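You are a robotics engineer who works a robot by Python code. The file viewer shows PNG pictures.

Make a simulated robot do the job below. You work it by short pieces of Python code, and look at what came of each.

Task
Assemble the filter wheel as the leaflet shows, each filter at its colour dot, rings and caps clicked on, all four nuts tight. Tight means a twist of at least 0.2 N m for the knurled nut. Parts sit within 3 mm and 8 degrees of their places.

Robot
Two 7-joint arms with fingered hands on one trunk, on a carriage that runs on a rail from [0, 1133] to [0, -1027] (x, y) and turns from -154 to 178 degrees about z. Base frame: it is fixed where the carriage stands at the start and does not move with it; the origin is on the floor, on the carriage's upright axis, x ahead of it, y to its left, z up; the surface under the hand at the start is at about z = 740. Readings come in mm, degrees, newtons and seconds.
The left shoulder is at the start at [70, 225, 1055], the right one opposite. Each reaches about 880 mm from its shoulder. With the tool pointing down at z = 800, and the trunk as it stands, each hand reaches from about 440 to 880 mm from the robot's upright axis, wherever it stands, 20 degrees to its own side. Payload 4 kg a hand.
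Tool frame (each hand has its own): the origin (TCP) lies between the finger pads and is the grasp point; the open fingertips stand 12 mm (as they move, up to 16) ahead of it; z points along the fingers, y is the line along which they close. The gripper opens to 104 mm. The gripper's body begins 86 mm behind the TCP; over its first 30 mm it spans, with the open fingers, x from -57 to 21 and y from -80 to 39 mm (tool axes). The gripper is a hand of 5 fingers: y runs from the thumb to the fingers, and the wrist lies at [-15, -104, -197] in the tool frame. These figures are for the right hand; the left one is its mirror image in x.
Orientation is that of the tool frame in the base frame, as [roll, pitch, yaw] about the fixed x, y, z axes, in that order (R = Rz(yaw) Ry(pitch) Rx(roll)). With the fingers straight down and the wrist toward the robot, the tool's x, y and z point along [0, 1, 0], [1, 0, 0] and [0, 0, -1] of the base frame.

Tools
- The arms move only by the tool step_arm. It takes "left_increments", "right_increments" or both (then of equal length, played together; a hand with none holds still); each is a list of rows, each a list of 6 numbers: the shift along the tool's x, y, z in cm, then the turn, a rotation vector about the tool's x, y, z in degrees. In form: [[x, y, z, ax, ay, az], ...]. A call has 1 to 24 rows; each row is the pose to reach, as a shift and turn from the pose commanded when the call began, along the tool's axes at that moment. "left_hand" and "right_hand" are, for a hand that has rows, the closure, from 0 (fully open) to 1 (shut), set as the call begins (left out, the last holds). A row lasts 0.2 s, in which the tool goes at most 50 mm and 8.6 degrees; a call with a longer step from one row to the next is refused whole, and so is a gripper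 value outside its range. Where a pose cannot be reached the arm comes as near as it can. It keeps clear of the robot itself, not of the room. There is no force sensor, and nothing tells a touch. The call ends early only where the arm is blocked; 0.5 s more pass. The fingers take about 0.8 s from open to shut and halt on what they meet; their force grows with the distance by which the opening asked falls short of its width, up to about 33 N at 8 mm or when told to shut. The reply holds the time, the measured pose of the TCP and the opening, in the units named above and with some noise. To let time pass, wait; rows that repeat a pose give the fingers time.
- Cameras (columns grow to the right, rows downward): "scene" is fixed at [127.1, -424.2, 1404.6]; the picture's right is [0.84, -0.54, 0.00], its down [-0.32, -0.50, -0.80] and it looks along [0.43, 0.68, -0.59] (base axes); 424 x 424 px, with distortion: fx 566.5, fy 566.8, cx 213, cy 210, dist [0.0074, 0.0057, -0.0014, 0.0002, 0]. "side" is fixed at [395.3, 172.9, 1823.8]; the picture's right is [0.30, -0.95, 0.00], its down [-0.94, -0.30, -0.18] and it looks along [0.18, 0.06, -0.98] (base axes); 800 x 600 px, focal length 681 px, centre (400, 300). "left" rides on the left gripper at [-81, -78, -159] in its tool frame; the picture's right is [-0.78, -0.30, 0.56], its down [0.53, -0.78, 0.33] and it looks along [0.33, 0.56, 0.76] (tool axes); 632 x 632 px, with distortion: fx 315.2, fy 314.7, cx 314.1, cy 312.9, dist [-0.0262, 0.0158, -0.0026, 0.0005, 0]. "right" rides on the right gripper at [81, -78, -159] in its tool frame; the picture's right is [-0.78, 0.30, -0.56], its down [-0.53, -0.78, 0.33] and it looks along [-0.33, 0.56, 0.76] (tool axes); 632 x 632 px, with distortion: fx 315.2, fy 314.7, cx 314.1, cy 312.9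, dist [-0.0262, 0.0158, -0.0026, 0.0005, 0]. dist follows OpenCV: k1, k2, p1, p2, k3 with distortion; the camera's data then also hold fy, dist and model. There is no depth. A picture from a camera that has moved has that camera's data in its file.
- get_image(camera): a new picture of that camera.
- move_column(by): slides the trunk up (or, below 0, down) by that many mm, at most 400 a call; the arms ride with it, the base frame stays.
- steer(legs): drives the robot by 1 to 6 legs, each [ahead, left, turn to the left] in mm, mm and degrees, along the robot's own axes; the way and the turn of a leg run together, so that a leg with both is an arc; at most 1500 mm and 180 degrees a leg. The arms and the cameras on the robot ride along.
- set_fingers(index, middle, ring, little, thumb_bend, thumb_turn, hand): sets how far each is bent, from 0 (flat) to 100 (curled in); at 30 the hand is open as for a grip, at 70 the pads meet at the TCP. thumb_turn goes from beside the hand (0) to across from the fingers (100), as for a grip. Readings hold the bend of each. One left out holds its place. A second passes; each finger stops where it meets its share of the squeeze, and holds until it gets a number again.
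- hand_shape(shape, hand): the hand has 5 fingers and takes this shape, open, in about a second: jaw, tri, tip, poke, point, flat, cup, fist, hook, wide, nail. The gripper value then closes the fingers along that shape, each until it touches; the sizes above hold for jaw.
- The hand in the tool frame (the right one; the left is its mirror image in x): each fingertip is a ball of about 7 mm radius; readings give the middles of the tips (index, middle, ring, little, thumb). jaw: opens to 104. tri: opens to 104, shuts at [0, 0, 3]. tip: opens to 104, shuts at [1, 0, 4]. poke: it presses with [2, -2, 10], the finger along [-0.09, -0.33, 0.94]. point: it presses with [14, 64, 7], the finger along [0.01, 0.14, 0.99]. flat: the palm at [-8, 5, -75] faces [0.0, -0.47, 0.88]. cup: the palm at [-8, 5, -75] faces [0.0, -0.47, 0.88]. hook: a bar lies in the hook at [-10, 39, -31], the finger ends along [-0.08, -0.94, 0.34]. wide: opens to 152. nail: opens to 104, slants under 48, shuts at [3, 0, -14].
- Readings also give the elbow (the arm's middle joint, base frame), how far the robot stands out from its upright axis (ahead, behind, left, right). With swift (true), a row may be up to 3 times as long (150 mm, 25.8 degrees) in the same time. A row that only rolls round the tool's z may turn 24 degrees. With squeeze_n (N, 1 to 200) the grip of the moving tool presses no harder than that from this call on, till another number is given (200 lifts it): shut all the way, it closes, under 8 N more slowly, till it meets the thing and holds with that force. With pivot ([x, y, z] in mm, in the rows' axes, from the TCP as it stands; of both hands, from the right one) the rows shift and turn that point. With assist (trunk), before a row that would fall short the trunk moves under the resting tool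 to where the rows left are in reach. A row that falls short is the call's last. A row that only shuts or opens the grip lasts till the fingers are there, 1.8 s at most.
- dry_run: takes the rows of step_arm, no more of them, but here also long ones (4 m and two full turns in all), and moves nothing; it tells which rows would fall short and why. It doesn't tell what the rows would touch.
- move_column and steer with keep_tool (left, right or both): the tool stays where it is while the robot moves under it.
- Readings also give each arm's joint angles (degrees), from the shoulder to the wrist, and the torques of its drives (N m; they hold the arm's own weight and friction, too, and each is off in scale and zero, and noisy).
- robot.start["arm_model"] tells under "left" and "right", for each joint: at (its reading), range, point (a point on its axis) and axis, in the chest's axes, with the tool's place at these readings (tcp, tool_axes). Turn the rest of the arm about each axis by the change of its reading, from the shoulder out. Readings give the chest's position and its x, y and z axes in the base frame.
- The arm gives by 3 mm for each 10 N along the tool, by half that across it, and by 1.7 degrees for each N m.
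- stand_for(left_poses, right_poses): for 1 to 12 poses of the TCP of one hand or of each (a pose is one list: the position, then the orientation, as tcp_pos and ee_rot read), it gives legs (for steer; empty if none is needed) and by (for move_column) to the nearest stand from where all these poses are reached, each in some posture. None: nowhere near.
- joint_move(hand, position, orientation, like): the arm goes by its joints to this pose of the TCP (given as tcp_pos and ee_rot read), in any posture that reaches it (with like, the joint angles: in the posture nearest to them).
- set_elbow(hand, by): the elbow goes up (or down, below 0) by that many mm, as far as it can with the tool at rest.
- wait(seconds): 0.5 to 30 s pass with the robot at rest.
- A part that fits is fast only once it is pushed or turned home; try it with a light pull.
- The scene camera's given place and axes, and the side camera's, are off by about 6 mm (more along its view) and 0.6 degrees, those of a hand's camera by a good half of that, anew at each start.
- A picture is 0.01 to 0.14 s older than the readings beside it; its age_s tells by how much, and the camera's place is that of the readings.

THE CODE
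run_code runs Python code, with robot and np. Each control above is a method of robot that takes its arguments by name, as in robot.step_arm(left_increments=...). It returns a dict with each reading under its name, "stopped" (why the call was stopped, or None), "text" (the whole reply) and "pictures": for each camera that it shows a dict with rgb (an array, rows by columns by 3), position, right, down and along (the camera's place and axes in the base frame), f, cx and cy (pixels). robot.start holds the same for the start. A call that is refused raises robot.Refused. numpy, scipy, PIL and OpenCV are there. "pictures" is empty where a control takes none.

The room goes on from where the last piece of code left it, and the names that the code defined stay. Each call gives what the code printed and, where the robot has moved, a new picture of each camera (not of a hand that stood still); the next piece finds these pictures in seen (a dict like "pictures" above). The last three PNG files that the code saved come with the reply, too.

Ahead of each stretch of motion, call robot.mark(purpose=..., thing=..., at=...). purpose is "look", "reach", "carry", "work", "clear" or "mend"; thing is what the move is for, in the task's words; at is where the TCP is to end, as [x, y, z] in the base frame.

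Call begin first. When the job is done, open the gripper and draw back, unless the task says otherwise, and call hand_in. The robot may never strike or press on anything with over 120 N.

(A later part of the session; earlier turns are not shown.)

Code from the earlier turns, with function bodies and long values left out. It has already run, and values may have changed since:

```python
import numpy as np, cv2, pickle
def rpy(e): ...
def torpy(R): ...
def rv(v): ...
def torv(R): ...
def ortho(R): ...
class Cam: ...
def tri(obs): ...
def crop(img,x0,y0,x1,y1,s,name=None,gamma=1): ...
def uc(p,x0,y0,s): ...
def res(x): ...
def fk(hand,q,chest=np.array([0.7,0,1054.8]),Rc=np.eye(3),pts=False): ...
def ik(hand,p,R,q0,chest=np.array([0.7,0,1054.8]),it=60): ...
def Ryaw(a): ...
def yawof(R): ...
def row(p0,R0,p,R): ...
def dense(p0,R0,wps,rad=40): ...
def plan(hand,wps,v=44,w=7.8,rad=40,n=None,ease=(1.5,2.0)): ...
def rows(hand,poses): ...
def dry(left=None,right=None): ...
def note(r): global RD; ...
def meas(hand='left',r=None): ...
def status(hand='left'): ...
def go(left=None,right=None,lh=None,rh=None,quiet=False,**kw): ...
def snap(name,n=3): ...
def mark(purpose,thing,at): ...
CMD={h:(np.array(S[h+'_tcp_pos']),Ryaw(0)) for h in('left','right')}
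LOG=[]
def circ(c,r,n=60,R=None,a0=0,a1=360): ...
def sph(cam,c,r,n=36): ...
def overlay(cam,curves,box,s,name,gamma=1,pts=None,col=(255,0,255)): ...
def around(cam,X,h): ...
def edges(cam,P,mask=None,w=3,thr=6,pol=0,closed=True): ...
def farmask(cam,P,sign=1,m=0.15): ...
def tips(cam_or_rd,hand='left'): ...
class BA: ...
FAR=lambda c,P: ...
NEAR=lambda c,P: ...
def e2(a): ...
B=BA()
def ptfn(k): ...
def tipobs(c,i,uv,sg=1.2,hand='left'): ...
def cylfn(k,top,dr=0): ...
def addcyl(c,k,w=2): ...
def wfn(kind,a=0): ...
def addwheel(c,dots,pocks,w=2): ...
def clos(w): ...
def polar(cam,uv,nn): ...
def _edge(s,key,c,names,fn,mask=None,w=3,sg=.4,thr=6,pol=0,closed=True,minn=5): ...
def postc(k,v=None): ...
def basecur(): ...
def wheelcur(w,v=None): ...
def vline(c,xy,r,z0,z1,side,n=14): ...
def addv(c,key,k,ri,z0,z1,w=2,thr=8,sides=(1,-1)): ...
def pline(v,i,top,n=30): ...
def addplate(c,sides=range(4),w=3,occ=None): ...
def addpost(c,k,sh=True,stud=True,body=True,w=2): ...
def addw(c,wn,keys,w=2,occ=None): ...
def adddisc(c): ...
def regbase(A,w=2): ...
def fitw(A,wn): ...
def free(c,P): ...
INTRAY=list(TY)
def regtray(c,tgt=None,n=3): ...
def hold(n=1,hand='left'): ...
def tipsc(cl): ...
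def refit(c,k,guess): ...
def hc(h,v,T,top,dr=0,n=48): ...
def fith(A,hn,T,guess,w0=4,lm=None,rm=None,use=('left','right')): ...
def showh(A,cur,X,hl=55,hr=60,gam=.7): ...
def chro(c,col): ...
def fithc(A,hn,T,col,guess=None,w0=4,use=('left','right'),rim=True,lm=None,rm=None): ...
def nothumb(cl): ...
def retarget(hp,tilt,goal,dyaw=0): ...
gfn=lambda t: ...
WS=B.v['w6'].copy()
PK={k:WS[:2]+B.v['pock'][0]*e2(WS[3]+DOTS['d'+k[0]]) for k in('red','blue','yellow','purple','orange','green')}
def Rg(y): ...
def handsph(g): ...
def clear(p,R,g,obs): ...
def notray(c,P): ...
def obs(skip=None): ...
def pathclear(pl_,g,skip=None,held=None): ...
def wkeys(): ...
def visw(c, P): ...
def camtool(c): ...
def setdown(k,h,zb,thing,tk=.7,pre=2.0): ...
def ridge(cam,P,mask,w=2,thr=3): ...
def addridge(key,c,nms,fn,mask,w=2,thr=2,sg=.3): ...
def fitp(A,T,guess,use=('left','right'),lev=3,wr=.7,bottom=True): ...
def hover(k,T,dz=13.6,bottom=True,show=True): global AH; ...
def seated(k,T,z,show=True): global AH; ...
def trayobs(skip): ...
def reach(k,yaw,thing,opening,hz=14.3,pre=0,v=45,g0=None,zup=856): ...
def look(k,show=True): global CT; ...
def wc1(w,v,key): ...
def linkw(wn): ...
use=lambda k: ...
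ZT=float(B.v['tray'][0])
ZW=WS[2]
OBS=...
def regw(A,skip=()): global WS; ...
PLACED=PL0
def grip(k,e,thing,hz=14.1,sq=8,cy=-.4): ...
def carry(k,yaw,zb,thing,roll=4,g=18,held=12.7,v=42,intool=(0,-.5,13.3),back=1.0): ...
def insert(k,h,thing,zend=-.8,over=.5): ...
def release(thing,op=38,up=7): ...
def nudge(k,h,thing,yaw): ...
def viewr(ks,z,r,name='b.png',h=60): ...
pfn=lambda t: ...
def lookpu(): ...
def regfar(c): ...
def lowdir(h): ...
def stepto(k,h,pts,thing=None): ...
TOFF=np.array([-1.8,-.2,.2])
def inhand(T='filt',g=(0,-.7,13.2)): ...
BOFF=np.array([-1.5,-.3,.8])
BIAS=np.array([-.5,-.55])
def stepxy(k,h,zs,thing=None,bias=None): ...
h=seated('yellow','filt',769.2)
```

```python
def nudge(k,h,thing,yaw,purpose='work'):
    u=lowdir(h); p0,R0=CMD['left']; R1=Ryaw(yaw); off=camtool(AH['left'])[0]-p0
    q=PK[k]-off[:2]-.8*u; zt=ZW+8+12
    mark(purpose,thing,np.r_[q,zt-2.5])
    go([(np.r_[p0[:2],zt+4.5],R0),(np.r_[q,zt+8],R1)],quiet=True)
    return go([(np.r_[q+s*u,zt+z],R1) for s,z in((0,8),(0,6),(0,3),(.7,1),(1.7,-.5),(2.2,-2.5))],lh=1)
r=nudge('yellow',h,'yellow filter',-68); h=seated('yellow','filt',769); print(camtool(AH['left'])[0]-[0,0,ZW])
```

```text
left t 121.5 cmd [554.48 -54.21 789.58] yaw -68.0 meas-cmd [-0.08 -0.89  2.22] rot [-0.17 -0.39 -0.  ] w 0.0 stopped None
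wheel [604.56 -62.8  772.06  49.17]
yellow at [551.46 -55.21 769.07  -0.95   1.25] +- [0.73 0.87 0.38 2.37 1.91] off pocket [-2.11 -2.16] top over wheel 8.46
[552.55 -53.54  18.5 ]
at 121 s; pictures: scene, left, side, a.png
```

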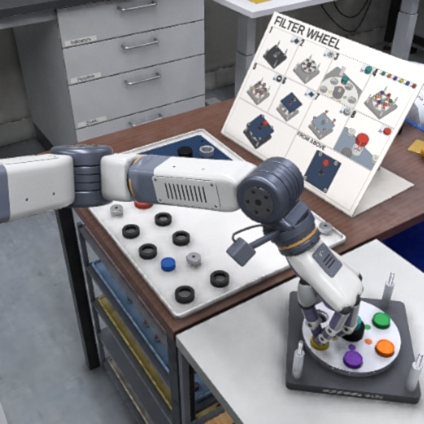

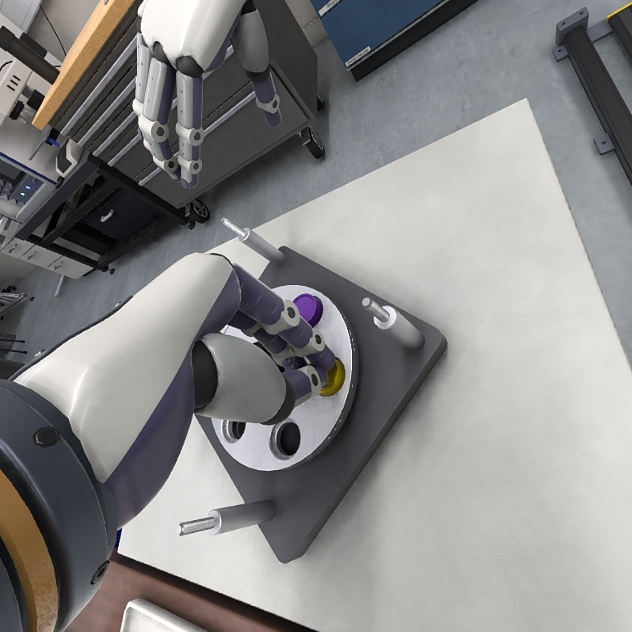

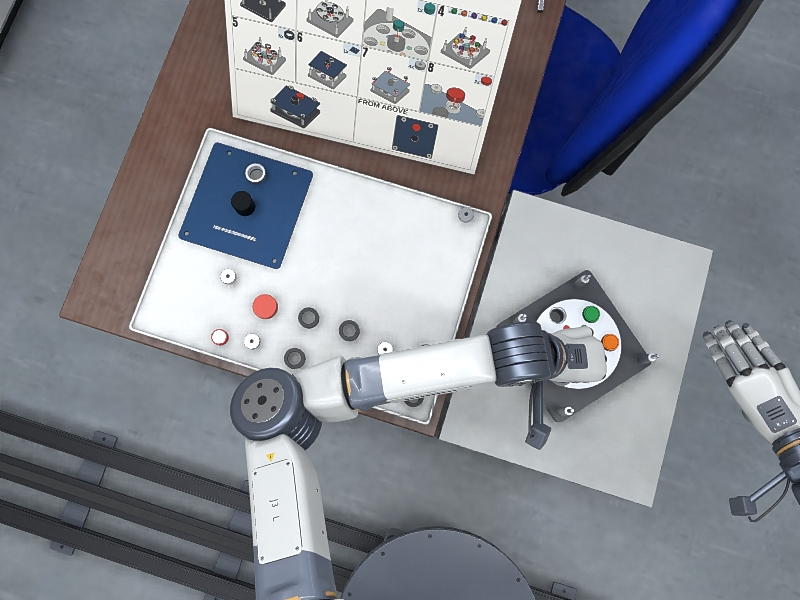

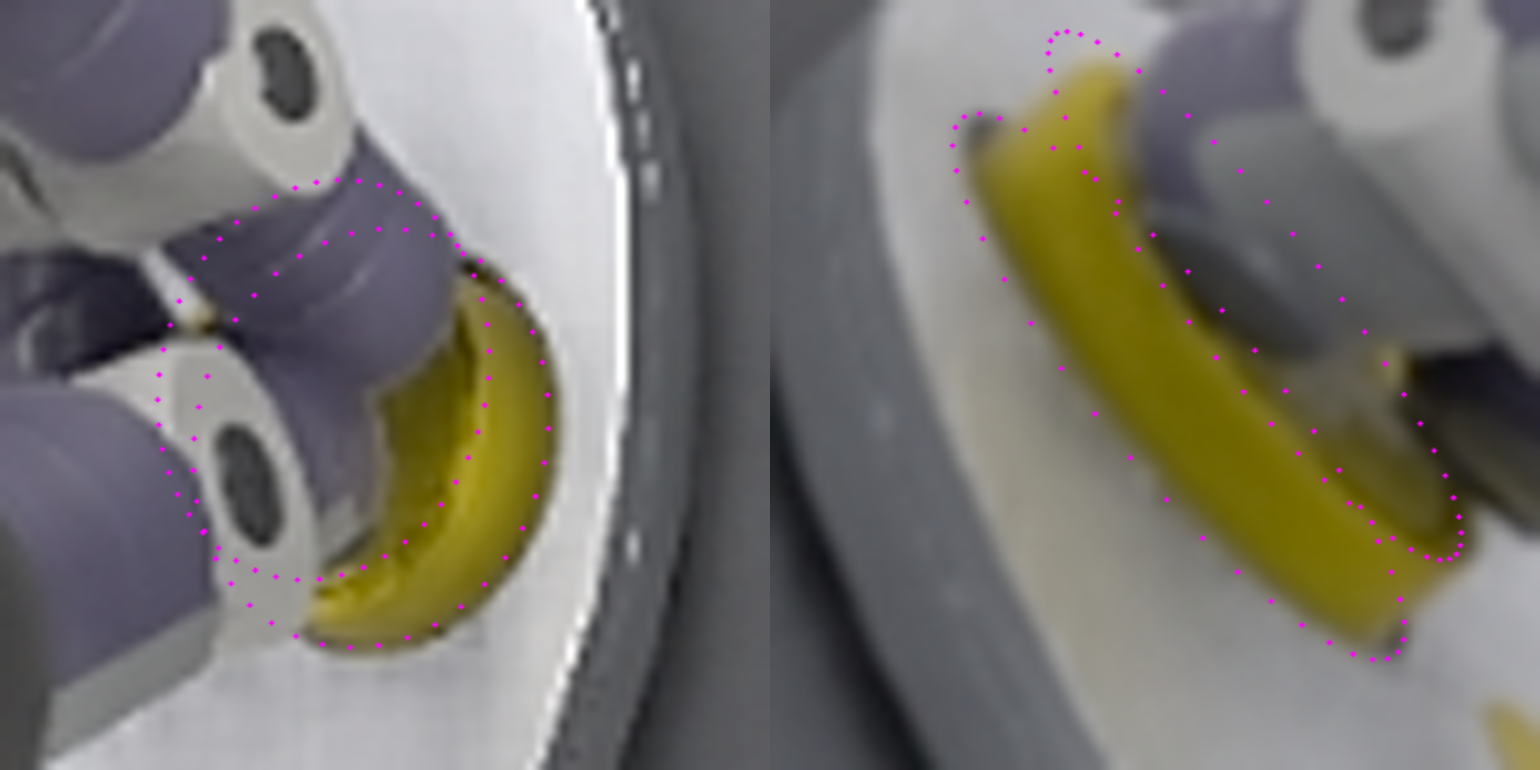

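```python
import inspect
print(OBS if len(str(OBS))<1500 else str(OBS)[:1500]); print(PLACED,INTRAY,TOFF,BOFF,BIAS,WS)
for k in ['filt','ring','redT','nut','tealT']: print(k,B.v[k])
print(RD['text'] if 'text' in RD else RD)
cs=snap('side'); csc=snap('scene')
crop(cs.rgb,100,0,700,400,2,'a.png'); crop(csc.rgb,0,0,424,424,2,'b.png')
```

```text
[('hub', array([604.7 , -62.85]), 17.7, 788.4), ('cap', array([604.7 , -62.85]), 11.1, 800.3), ('p1', array([610.17,  31.91]), 6.5, 805.6), ('p2', array([697.81, -43.76]), 6.5, 805.6), ('p3', array([ 612.21, -170.52]), 6.5, 805.6), ('p4', array([497.23, -71.37]), 6.5, 805.6), ('p1s', array([610.17,  31.91]), 3, 827), ('p2s', array([697.81, -43.76]), 3, 827), ('p3s', array([ 612.21, -170.52]), 3, 827), ('p4s', array([497.23, -71.37]), 3, 827)]
{'green': (12.7, 780.1), 'orange': (12.7, 780.1), 'purple': (12.7, 780.5)} ['blue', 'red', 'redcap', 'R1', 'R2', 'R3', 'R4', 'R5', 'R6', 'nA', 'nB', 'nC', 'nD'] [-1.8 -0.2  0.2] [-1.5 -0.3  0.8] [-0.5  -0.55] [604.56 -62.8  772.06  49.17   0.03  -0.06]
filt [12.73 11.45]
ring [16.54 10.55]
redT [19.48 12.26]
nut [11.79 13.61]
tealT [11.07 11.68]
time_s: 121.5
left_tcp_pos: [554.4, -55.1, 791.8]
left_ee_rot: [179.7, -0.3, 22.0]
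left_gripper_width: 0.0
left_shape: tri
left_bend: [71.0, 71.0, 100.0, 100.0, 72.0, 100.0]
left_fingertips: [[-9.3, 1.9, 3.6], [10.9, 2.7, 4.0], [26.0, -7.6, -64.1], [36.6, -6.2, -69.6], [-0.2, -5.3, 1.8]]
left_joint angles: [59.1, 38.4, -60.1, 102.3, 71.3, -66.5, -5.5]
left_joint torques: [14.58, 1.27, 5.66, 2.28, 0.14, 0.53, 0.03]
left_elbow: [367.8, 317.4, 921.2]
right_tcp_pos: [635.5, -281.4, 815.9]
right_ee_rot: [152.6, 24.7, 136.4]
right_gripper_width: 103.8
right_shape: jaw
right_bend: [30.0, 30.0, 30.0, 30.0, 30.0, 97.0]
right_fingertips: [[5.6, 57.4, 3.2], [-10.9, 58.8, 4.0], [-28.2, 59.0, -0.4], [-42.3, 57.2, -19.4], [0.4, -58.5, 1.6]]
right_joint angles: [85.2, 50.4, -103.4, 97.0, -128.5, 7.9, -172.2]
right_joint torques: [15.95, 0.94, 8.16, 0.47, 0.01, -0.83, 0.06]
right_elbow: [230.4, -566.3, 1027.6]
left joints allow a turn about the tool's z of: [160.0, -170.0]
trunk travel left (down, up): [-551.0, 389.0]
robot x, y, heading: [-0.1, -55.9, -8.0]
stands out: [713.0, 319.0, 1414.0, 1196.0]
chest position: [-0.4, -56.3, 1055.4]
chest axes: [[0.9905, -0.1374, 0.0003], [0.1374, 0.9905, -0.0001], [-0.0003, 0.0001, 1.0]]
at 121 s; pictures: a.png, b.png
```

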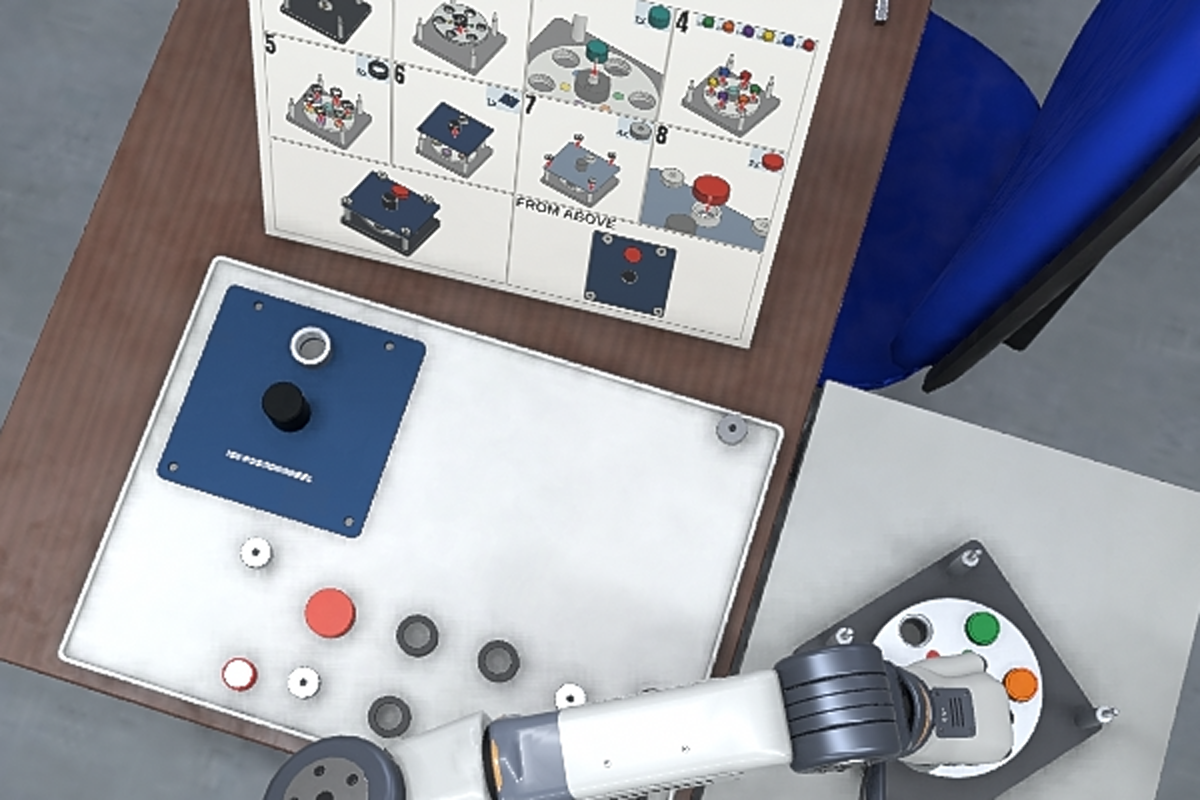

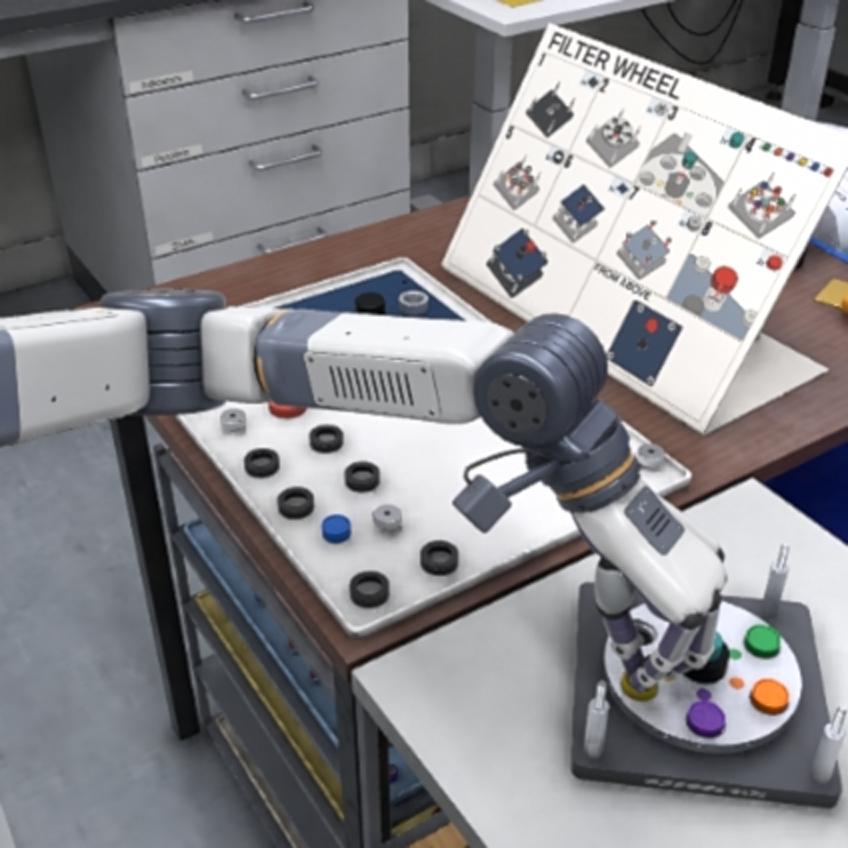

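```python
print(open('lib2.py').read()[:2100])
PLACED['yellow']=(12.7,780.3)
for y in range(-60,91,10): print(y,clear(np.r_[B.v['blue'],ZT+14],Ryaw(y),28,trayobs('blue')),clear(np.r_[PK['blue'],ZW+11],Ryaw(y),27,obs('blue')))
```

```text
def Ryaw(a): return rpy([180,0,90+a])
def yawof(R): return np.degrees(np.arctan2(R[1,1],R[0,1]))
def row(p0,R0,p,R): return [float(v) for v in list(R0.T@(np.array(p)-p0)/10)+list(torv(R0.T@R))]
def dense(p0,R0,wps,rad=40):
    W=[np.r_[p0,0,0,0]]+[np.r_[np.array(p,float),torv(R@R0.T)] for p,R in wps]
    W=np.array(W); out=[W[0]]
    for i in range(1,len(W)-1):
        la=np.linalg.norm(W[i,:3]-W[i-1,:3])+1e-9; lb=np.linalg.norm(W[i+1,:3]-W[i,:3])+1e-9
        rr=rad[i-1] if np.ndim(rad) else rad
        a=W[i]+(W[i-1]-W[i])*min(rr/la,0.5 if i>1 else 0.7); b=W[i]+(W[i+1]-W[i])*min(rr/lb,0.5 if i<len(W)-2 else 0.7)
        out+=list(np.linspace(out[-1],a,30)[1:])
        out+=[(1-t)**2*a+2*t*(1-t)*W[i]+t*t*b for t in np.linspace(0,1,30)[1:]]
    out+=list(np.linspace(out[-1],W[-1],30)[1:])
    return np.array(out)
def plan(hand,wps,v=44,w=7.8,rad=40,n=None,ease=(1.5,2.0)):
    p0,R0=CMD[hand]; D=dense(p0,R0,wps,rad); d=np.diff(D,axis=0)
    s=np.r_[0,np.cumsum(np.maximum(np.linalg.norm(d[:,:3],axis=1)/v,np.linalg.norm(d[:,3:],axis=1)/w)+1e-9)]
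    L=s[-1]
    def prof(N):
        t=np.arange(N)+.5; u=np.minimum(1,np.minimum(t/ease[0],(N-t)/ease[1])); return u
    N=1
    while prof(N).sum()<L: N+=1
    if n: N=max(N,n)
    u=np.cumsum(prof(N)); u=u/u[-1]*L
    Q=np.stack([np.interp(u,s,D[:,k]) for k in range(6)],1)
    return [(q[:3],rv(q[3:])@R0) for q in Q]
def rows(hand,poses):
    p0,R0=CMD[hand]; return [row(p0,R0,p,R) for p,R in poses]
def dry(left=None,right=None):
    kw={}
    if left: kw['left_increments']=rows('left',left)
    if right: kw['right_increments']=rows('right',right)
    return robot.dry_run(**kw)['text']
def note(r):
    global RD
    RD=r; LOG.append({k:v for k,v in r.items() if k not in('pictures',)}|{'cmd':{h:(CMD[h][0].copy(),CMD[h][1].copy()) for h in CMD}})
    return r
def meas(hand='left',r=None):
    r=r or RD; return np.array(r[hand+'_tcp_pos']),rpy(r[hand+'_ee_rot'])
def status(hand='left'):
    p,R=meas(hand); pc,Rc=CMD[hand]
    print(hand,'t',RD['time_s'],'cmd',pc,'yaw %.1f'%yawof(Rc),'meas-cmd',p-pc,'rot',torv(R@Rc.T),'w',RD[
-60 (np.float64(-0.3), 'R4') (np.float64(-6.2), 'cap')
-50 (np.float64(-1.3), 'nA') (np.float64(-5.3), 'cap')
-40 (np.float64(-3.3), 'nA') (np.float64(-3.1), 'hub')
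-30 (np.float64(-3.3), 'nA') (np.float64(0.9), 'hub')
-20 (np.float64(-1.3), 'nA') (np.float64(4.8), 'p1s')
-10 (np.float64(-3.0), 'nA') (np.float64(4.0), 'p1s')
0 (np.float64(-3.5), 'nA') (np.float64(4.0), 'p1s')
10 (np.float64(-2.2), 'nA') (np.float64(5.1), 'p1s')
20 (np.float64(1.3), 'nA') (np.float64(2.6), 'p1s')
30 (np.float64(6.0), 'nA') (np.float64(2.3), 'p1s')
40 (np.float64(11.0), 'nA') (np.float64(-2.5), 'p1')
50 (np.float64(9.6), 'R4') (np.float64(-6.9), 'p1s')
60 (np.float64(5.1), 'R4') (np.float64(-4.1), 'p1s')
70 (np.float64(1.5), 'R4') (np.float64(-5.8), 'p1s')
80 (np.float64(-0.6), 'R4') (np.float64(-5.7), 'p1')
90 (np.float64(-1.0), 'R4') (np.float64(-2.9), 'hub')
at 121 s; pictures: none, as the robot has not moved
```

```python
e=reach('blue',32,'blue filter',40,hz=13.9)
viewr(['yellow','purple'],780.3,12.7)
```

```text
tray clearance (np.float64(6.9), 'nA')
18 
left t 125.5 cmd [465.71 232.19 758.23] yaw 32.0 meas-cmd [-2.51  0.51 -0.43] rot [ 0.33 -0.15  0.2 ] w 39.4 stopped None
true-cmd [-1.17  0.42 -0.73] part in tool [-0.2  -0.94 12.97] [[-8.7, 27.4, 3.7], [8.9, 26.7, 3.5]] [0.0, -27.7, 3.5]
wheel [604.61 -62.89 772.07  48.7 ]
at 125 s; pictures: scene, left, side, a.png, b.png
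```

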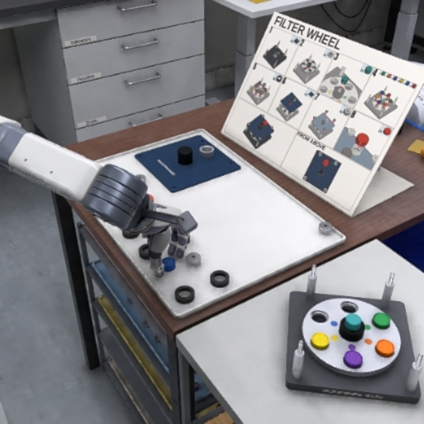

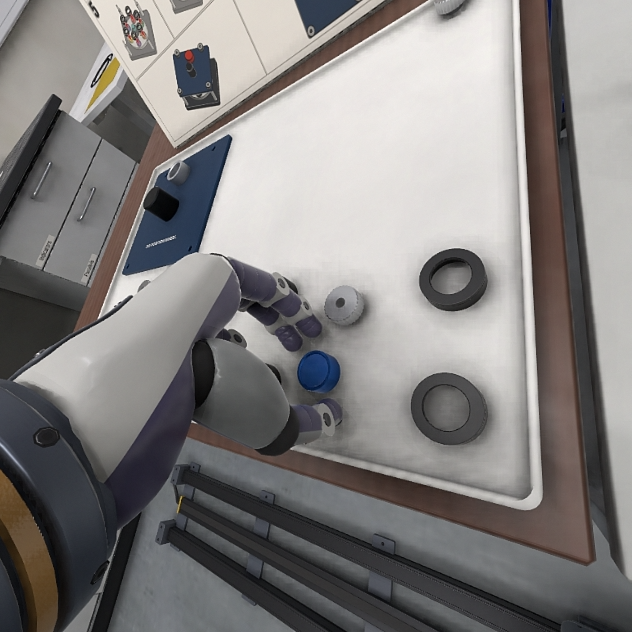

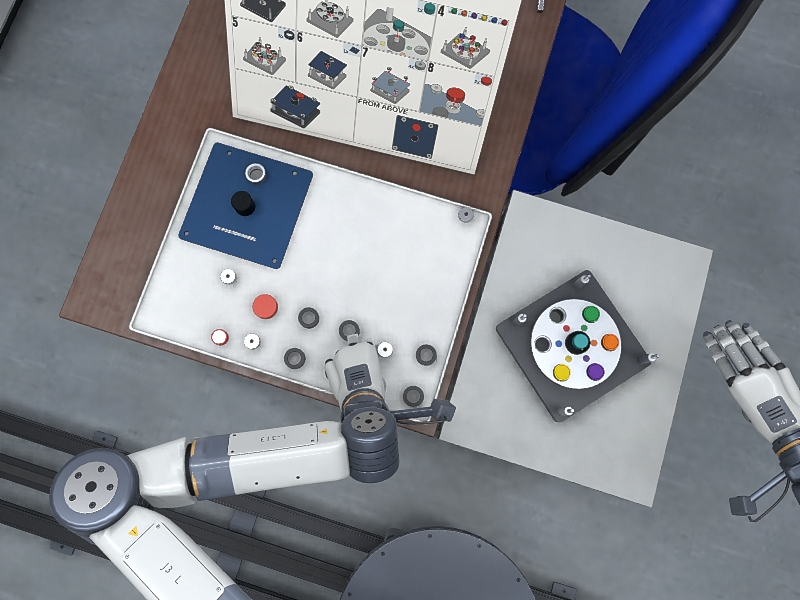

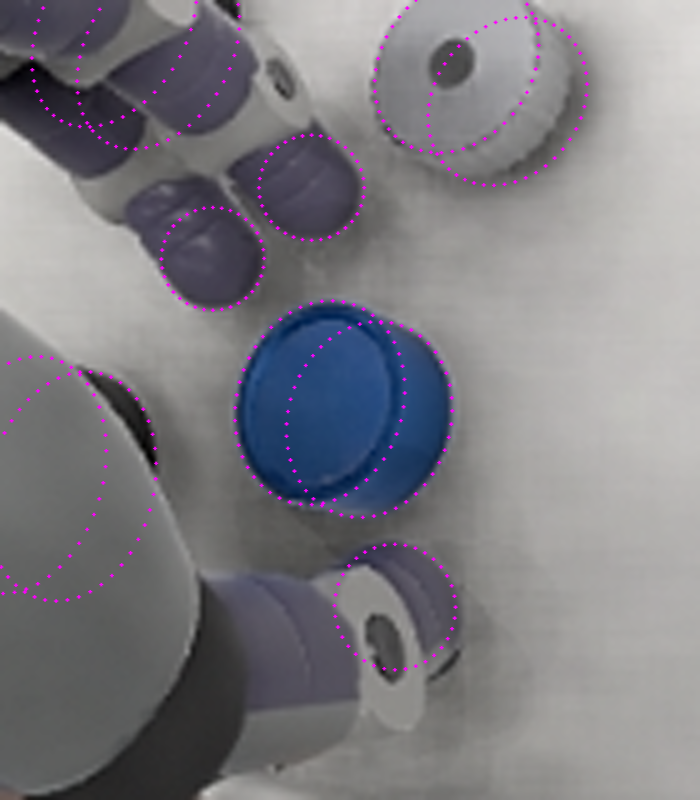

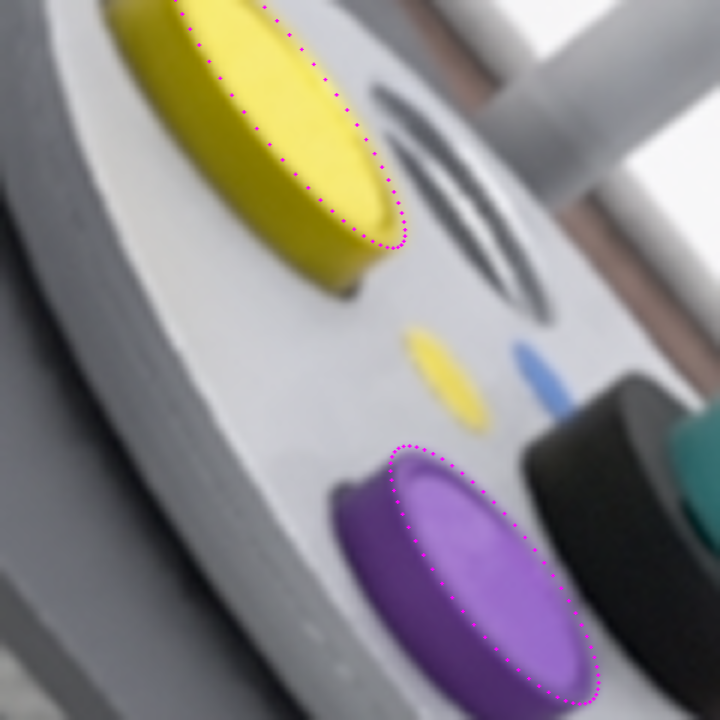

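```python
crop(CT.rgb,400,230,510,460,5,'b.png',.7)
grip('blue',e,'blue filter',hz=13.7,sq=8)
it=inhand()
```

```text
corr [-0.35 -0.46  0.73]
left t 127.2 cmd [465.36 231.73 758.97] yaw 32.0 meas-cmd [-1.96 -0.53 -0.27] rot [ 0.28 -0.06  0.1 ] w 16.5 stopped None
[[-8.3, 13.7, 3.5], [8.0, 14.1, 3.4]] [-1.0, -19.9, 2.8]
height over tray 12.85 old place in tool [ 0.24 -0.   12.85]
in hand [-0.46 -1.99 10.93] tilt [ 4.91 -0.66]
at 127 s; pictures: scene, left, side, b.png, a.png
```

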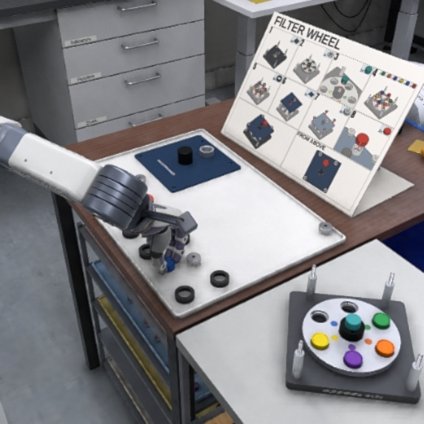

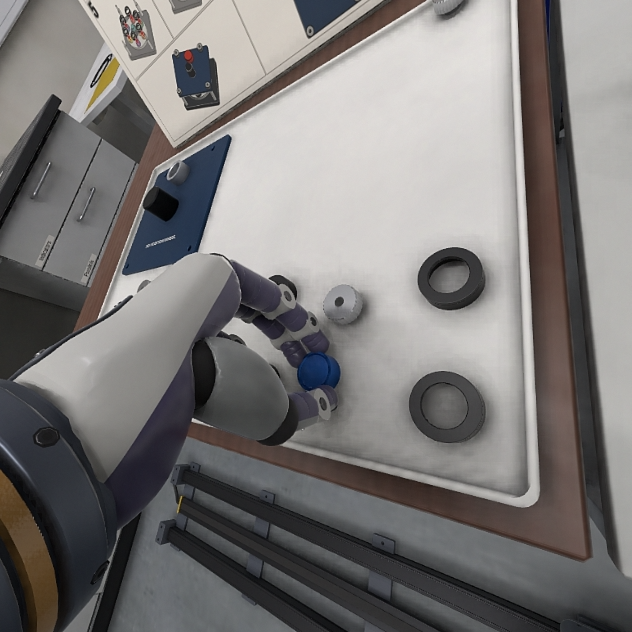

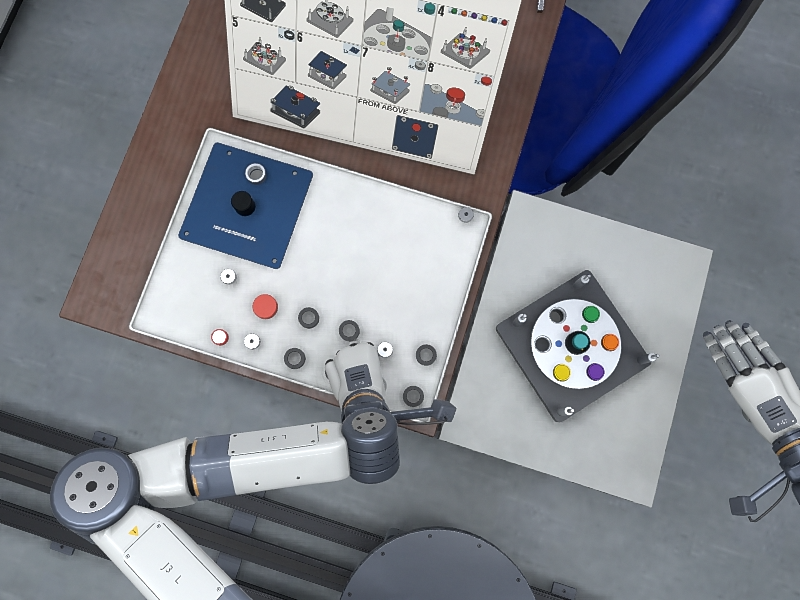

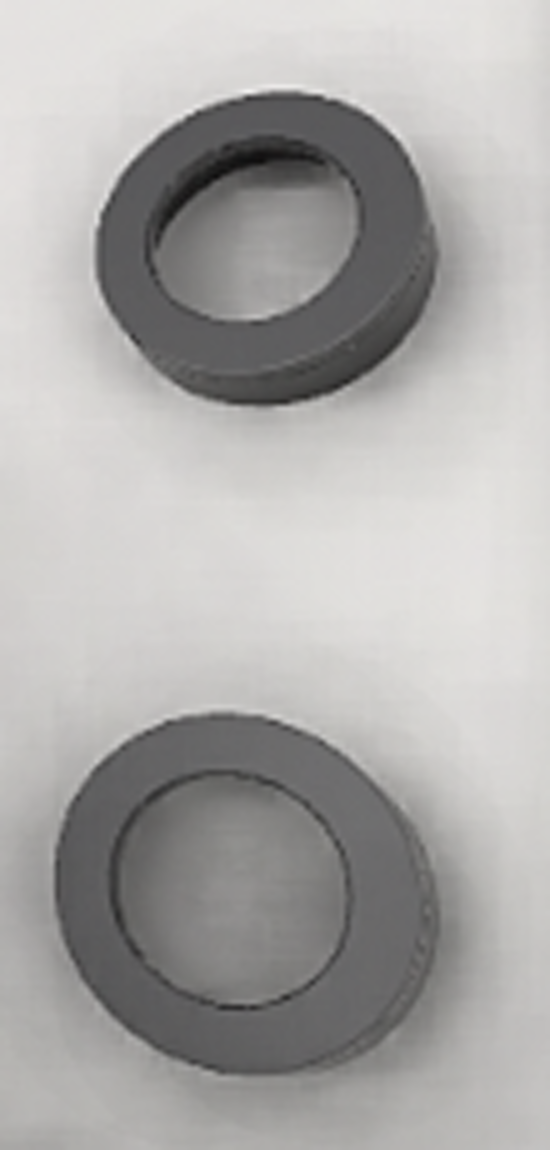

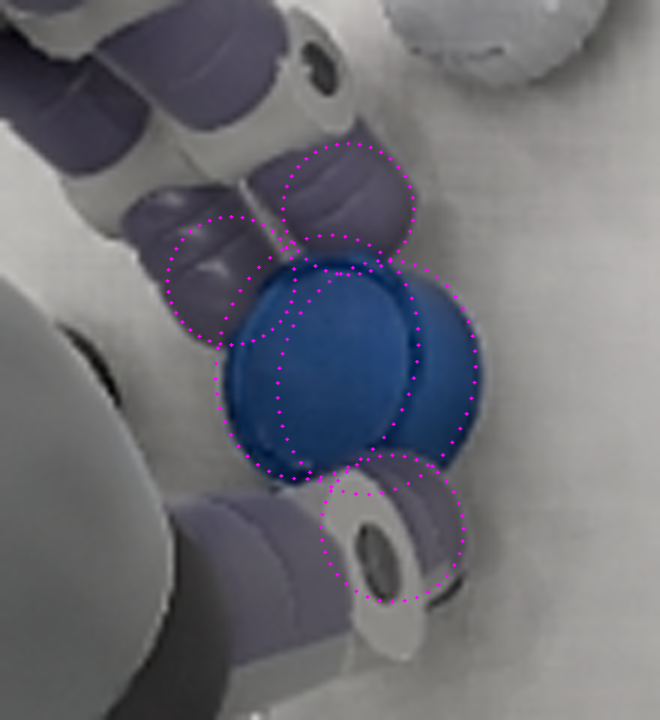

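```python
carry('blue',5,ZW+3.5,'blue filter',roll=-.01,intool=(0,-1.5,12.3),back=0,v=34)
h=hover('blue','filt',12.3)
```

```text
14 (np.float64(8.4), 'p1s') 
left t 130.5 cmd [590.95 -13.28 787.08] yaw 5.0 meas-cmd [-2.05  0.68 -0.68] rot [ 0.03 -0.2   0.  ] w 16.4 stopped None
wheel [604.66 -63.26 772.07  48.77]
tool [589.25 -12.96 786.73] [-1.7   0.32 -0.34]
held [588.43 -13.81 775.55   1.18  -4.86] +- [0.17 0.14 0.17 0.52 0.8 ] off pocket [0.48 0.3 ] in tool [-0.74 -0.91 11.19]
at 130 s; pictures: scene, left, side, a.png
```

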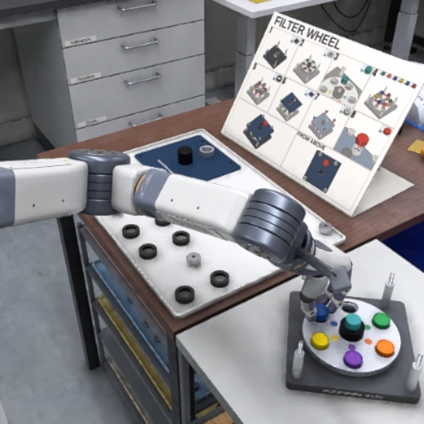

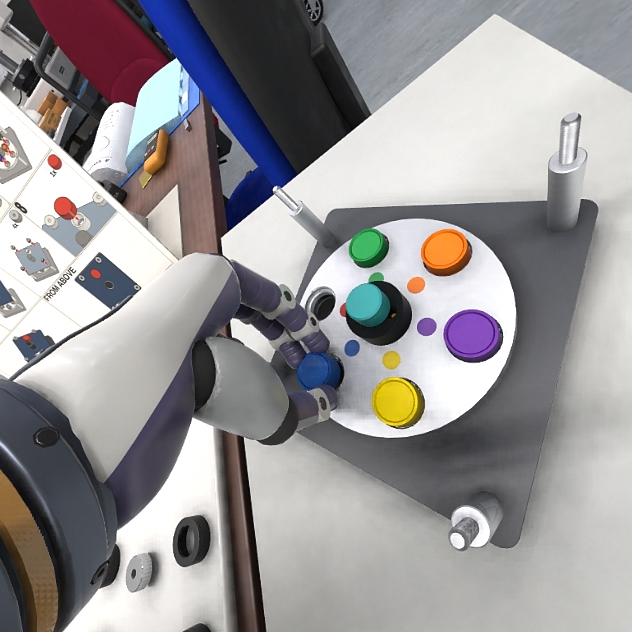

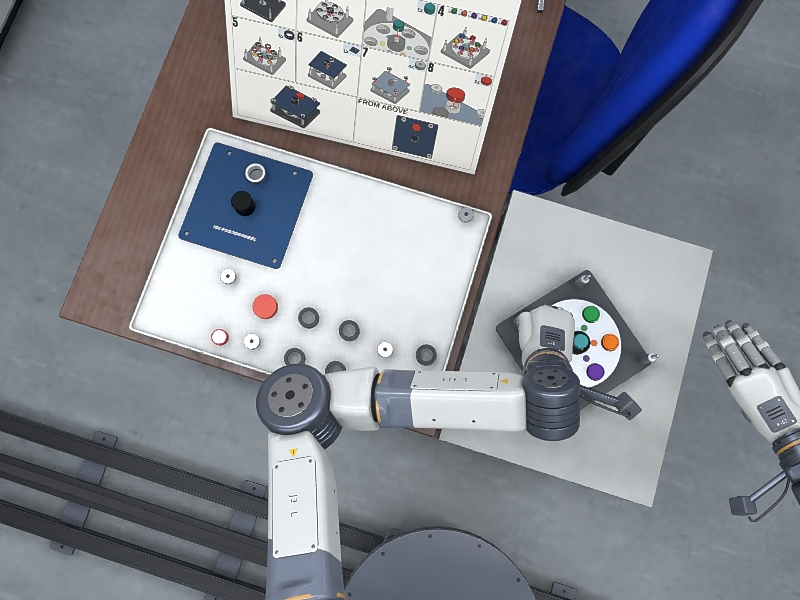

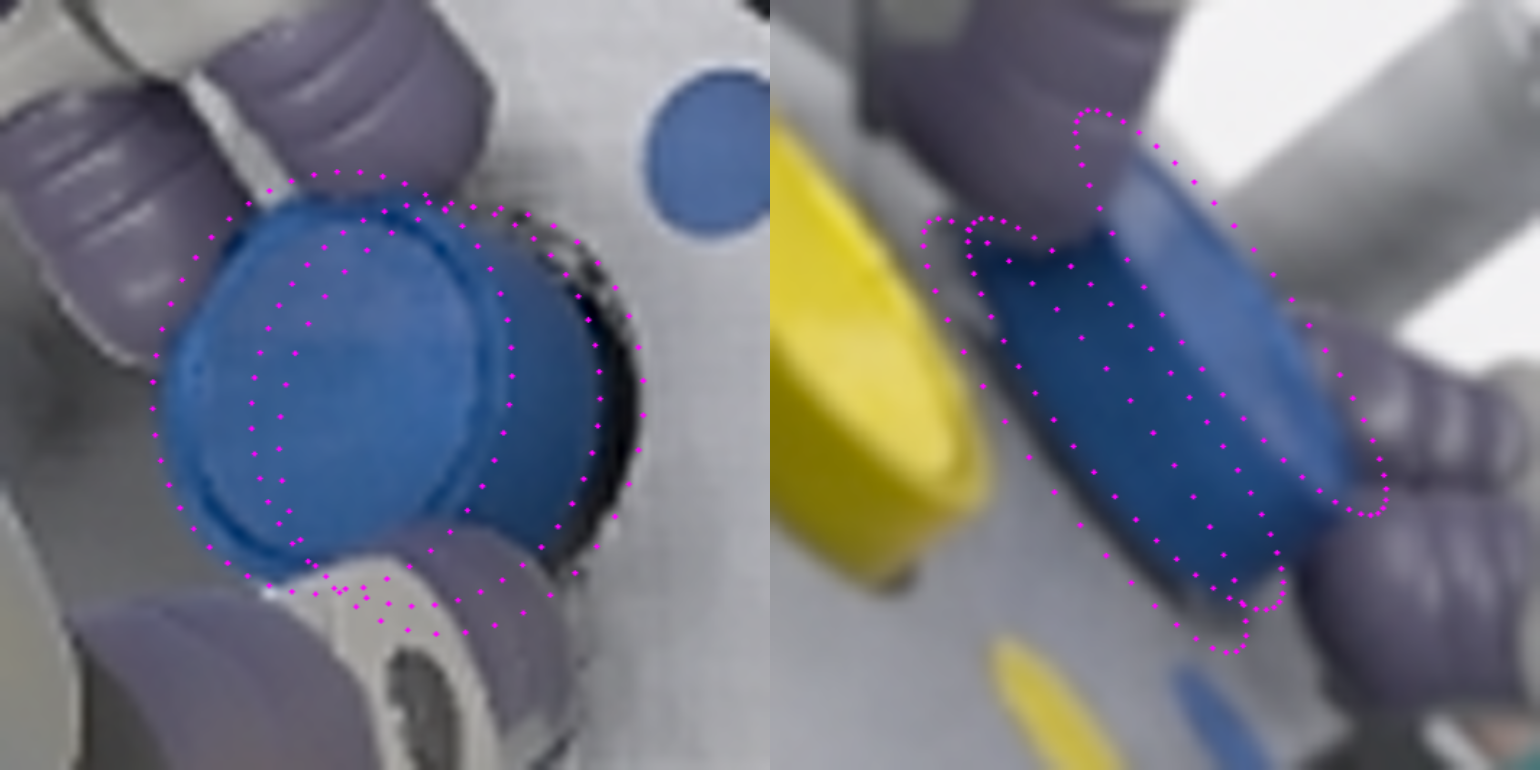

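```python
p,R=camtool(AH['left'])
m=nothumb(AH['left'])
h=fithc(AH,'hb_','filt',(20,80,160),np.r_[p+R@[0,-1.5,12.5],0,0],lm=m,rm=m).copy()
print(h,B.sd['hb_'],h[:2]-PK['blue'],R.T@(h[:3]-p))
showh(AH,[hc(h,B.v,'filt',t) for t in(0,1)]+[wc1(WS,B.v,'pkdb')],h[:3]+[0,0,3],38,38)
```

```text
[587.24 -13.31 774.42  -4.2    2.71] [0.19 0.13 0.11 0.44 0.8 ] [-0.72  0.81] [-0.13 -2.06 12.31]
at 130 s; pictures: a.png
```

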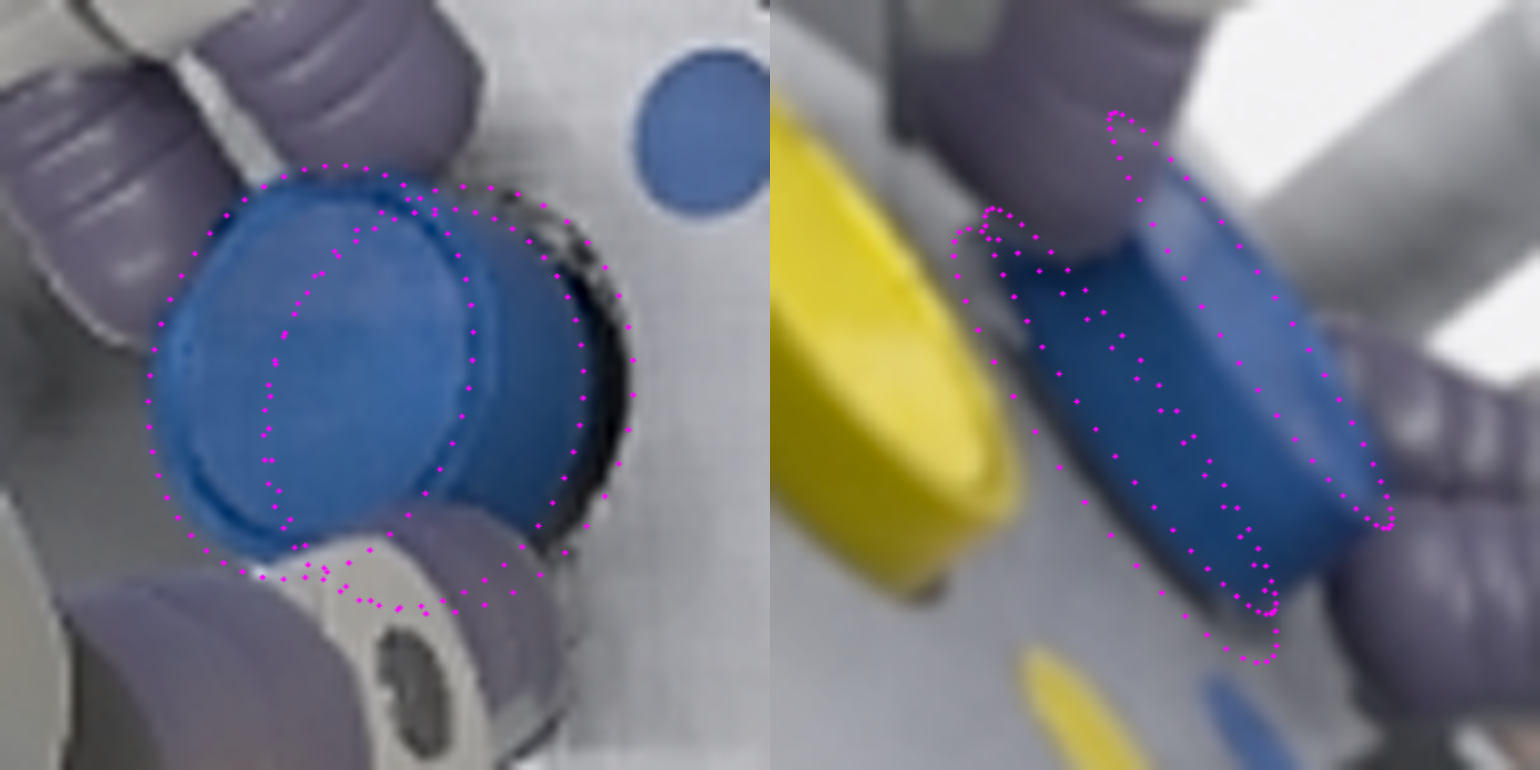

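```python
def fitf(A,hn,col,guess,lev=2,bottom=True,T='filt'):
    B.par(hn,guess,[3,3,1.5,lev,lev]); ids=[c.id for c in A.values()]; m=nothumb(A['left'])
    for q in [q for q in B.F if q[1].startswith(hn)]: B.F.pop(q)
    CH={n:chro(A[n],col) for n in A}
    for it in range(4):
        w=2.5 if it<2 else 1.5
        for n in A:
            c=A[n]; mm=lambda c,P:m(c,P)&visw(c,P)
            B.edge(hn+'t',CH[n],[hn,T],lambda v:hc(v[hn],v,T,1,-.25),mask=lambda c,P:FAR(c,P)&mm(c,P),w=w,thr=3,pol=-1,sg=.7)
            if bottom: B.edge(hn+'b',CH[n],[hn,T],lambda v:hc(v[hn],v,T,0,-.15),mask=lambda c,P:NEAR(c,P)&mm(c,P),w=w,thr=3,pol=-1,sg=.7)
            if n=='right': B.edge(hn+'n',c,[hn,T],lambda v:hc(v[hn],v,T,1,-.1),mask=lambda c,P:farmask(c,P,-1,.3)&mm(c,P),w=w,thr=3,sg=.6)
            else: addridge(hn+'g',c,[hn,'groove'],lambda v:circ([0,0,v['groove'][1]],v['groove'][0],48)@rv([v[hn][3],v[hn][4],0]).T+v[hn][:3],mm,w=w)
        B.solve(3,free=[hn],keys=lambda k:k[0] in ids and k[1].startswith(hn))
    return B.v[hn].copy()
h=fitf(AH,'hb_',(20,80,160),[587.5,-13.9,774.4,0,0]); print(h,B.sd['hb_'],h[:2]-PK['blue'],R.T@(h[:3]-p)); B.resid(lambda k:k[1].startswith('hb_'))
showh(AH,[hc(h,B.v,'filt',t) for t in(0,1)]+[wc1(WS,B.v,'pkdb')],h[:3]+[0,0,3],38,38)
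for L in LOG:
    if 'left_fingertips' in L and 10<L['left_gripper_width']<24: print(L['time_s'],L['left_gripper_width'],np.array(L['left_fingertips'])[[0,1,4]].ravel())
```

```text
[587.66 -14.06 775.64   0.41  -1.8 ] [0.19 0.13 0.16 0.57 0.78] [-0.29  0.06] [-0.92 -1.69 11.09]
(123, 'hb_t') 15 med 0.71 mean 0.80
(123, 'hb_b') 13 med 0.73 mean 0.95
(123, 'hb_g') 34 med 0.99 mean -1.37
(124, 'hb_t') 12 med 2.78 mean 3.01
(124, 'hb_b') 19 med 0.34 mean 0.61
(124, 'hb_n') 14 med 0.18 mean 0.19
20.3 12.3 [-10.   14.1   4.5   9.1  11.7   4.6   0.4 -15.4   3.1]
23.3 13.0 [ -9.   14.    4.    8.1  12.1   4.1  -0.2 -15.4   2.1]
24.6 12.8 [ -9.   14.    4.    8.7  11.2   3.6  -0.8 -15.7   3.4]
25.6 12.0 [ -9.   14.    4.    9.   11.4   4.2  -0.4 -15.3   1.9]
26.7 11.8 [ -8.   13.4   3.5   9.5  11.6   3.8  -0.1 -16.3   3. ]
28.0 11.7 [ -9.1  14.5   3.7   9.5  11.6   3.8   0.3 -15.4   2.7]
38.0 14.3 [ -8.9  13.8   4.1   9.4  13.7   4.1   0.2 -16.5   2.5]
38.9 13.0 [ -9.   12.9   3.2   8.9  13.5   3.7   0.2 -16.5   2.5]
47.3 19.4 [ -9.6  15.4   4.1   8.3  16.2   2.9   0.8 -18.1   3.2]
48.6 19.3 [ -9.6  15.4   4.1   9.5  14.9   4.5   0.8 -18.1   3.2]
53.4 19.2 [ -9.6  15.4   4.1   9.5  14.9   4.5   0.8 -18.1   3.2]
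54.4 17.3 [ -9.6  15.4   4.1   9.5  14.9   4.5  -1.8 -18.5   2.9]
55.3 18.1 [ -9.6  15.4   4.1   9.5  14.9   4.5  -1.8 -18.5   2.9]
56.2 17.7 [ -9.6  15.4   4.1   9.5  14.9   4.5  -1.8 -18.5   2.9]
57.2 17.8 [ -9.5  13.9   4.3   9.5  14.9   4.5  -0.3 -18.1   3.4]
68.3 15.4 [ -9.6  15.8   3.6   9.2  16.1   4.3  -0.2 -17.8   3.3]
73.0 16.0 [ -9.6  15.8   3.6   9.1  14.9   3.9  -1.1 -17.1   3.4]
74.1 15.9 [ -9.6  15.8   3.6   9.1  14.9   3.9  -1.1 -17.1   3.4]
75.0 16.0 [ -9.3  14.9   4.1   9.1  14.9   3.9  -1.1 -17.1   3.4]
76.0 16.5 [ -9.2  16.    3.6   8.8  15.8   5.1  -1.1 -17.1   3.4]
85.5 18.2 [ -8.9  12.9   2.7   8.4  14.5   4.3   0.4 -20.8   2.8]
86.8 16.1 [ -9.1  12.5   3.6   7.3  14.4   3.2   0.4 -19.5   3.2]
87.8 15.4 [ -9.1  12.5   3.6   7.3  14.4   3.2   0.4 -19.5   3.2]
99.9 18.2 [ -8.5  12.9   3.6   8.3  12.7   3.9  -0.5 -19.9   2.7]
101.4 18.1 [ -8.5  12.9   3.6   8.3  12.7   3.9  -0.5 -19.9   2.7]
105.1 18.1 [ -8.5  12.9   3.6   8.3  12.7   3.9  -0.5 -19.9   2.7]
105.9 17.5 [ -8.5  12.9   3.6   8.2  13.4   3.9  -0.5 -19.9   2.7]
106.7 17.2 [ -8.5  12.9   3.6   8.8  13.5   3.6  -0.5 -19.9   2.7]
112.7 18.8 [ -8.5  15.9   4.2   8.5  15.4   4.7  -0.4 -18.2   2.9]
115.9 18.7 [ -9.7  15.2   3.8   8.5  15.4   4.7   1.2 -17.9   2.9]
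116.8 18.7 [ -9.7  15.2   3.8   8.5  15.4   4.7   1.2 -17.9   2.9]
127.2 16.5 [ -8.3  13.7   3.5   8.   14.1   3.4  -1.  -19.9   2.8]
130.5 16.4 [ -8.3  13.7   3.5   8.9  13.6   3.9   0.1 -19.7   3.2]
at 130 s; pictures: a.png
```

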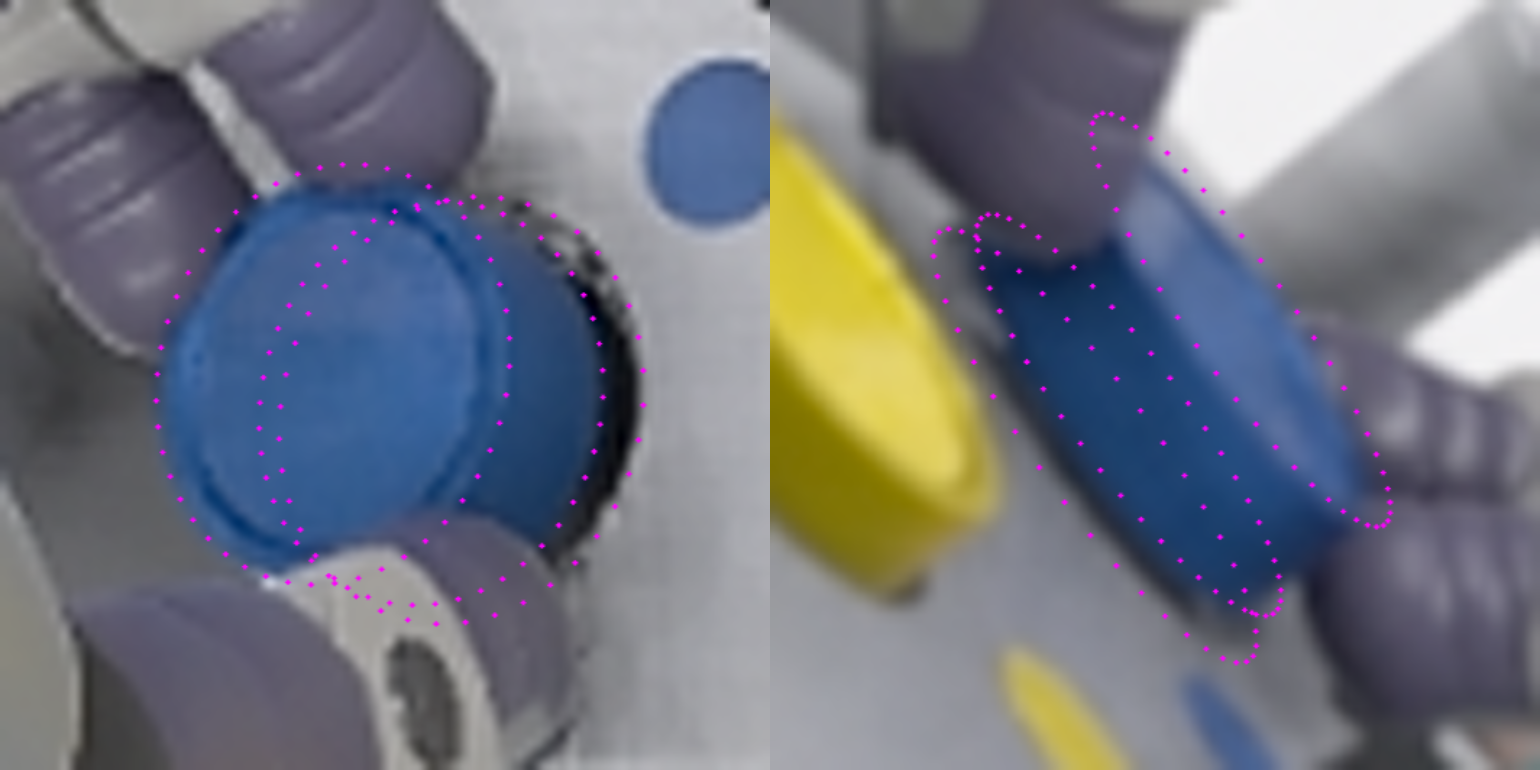

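```python
h=np.array([587.6,-13.85,775.1,0,0])
stepxy('blue',h,[2.0,.6,-1.8],'blue filter')
AH={n:snap(n,3) for n in('left','right')}; regw(AH,skip=['pkdb']); p,R=camtool(AH['left']); print(p,p-CMD['left'][0])
h=fitf(AH,'hb2_',(20,80,160),np.r_[p+R@[-.6,-1.7,11.6],0,0],bottom=False); print(h,h[:2]-PK['blue'],R.T@(h[:3]-p))
showh(AH,[hc(h,B.v,'filt',t) for t in(1,)]+[wc1(WS,B.v,'pkdb')],h[:3]+[0,0,3],38,38)
```

```text
left t 131.5 cmd [590.81 -14.1  782.25] yaw 5.0 meas-cmd [-1.71 -0.5   1.05] rot [-0.06 -0.31  0.  ] w 15.8 stopped None
wheel [604.74 -63.26 772.09  48.79]
[589.63 -14.19 783.9 ] [-1.18 -0.09  1.65]
[588.43 -15.04 772.23  -1.08  -1.95] [ 0.42 -0.93] [-0.72 -1.31 11.67]
at 132 s; pictures: scene, side, a.png
```

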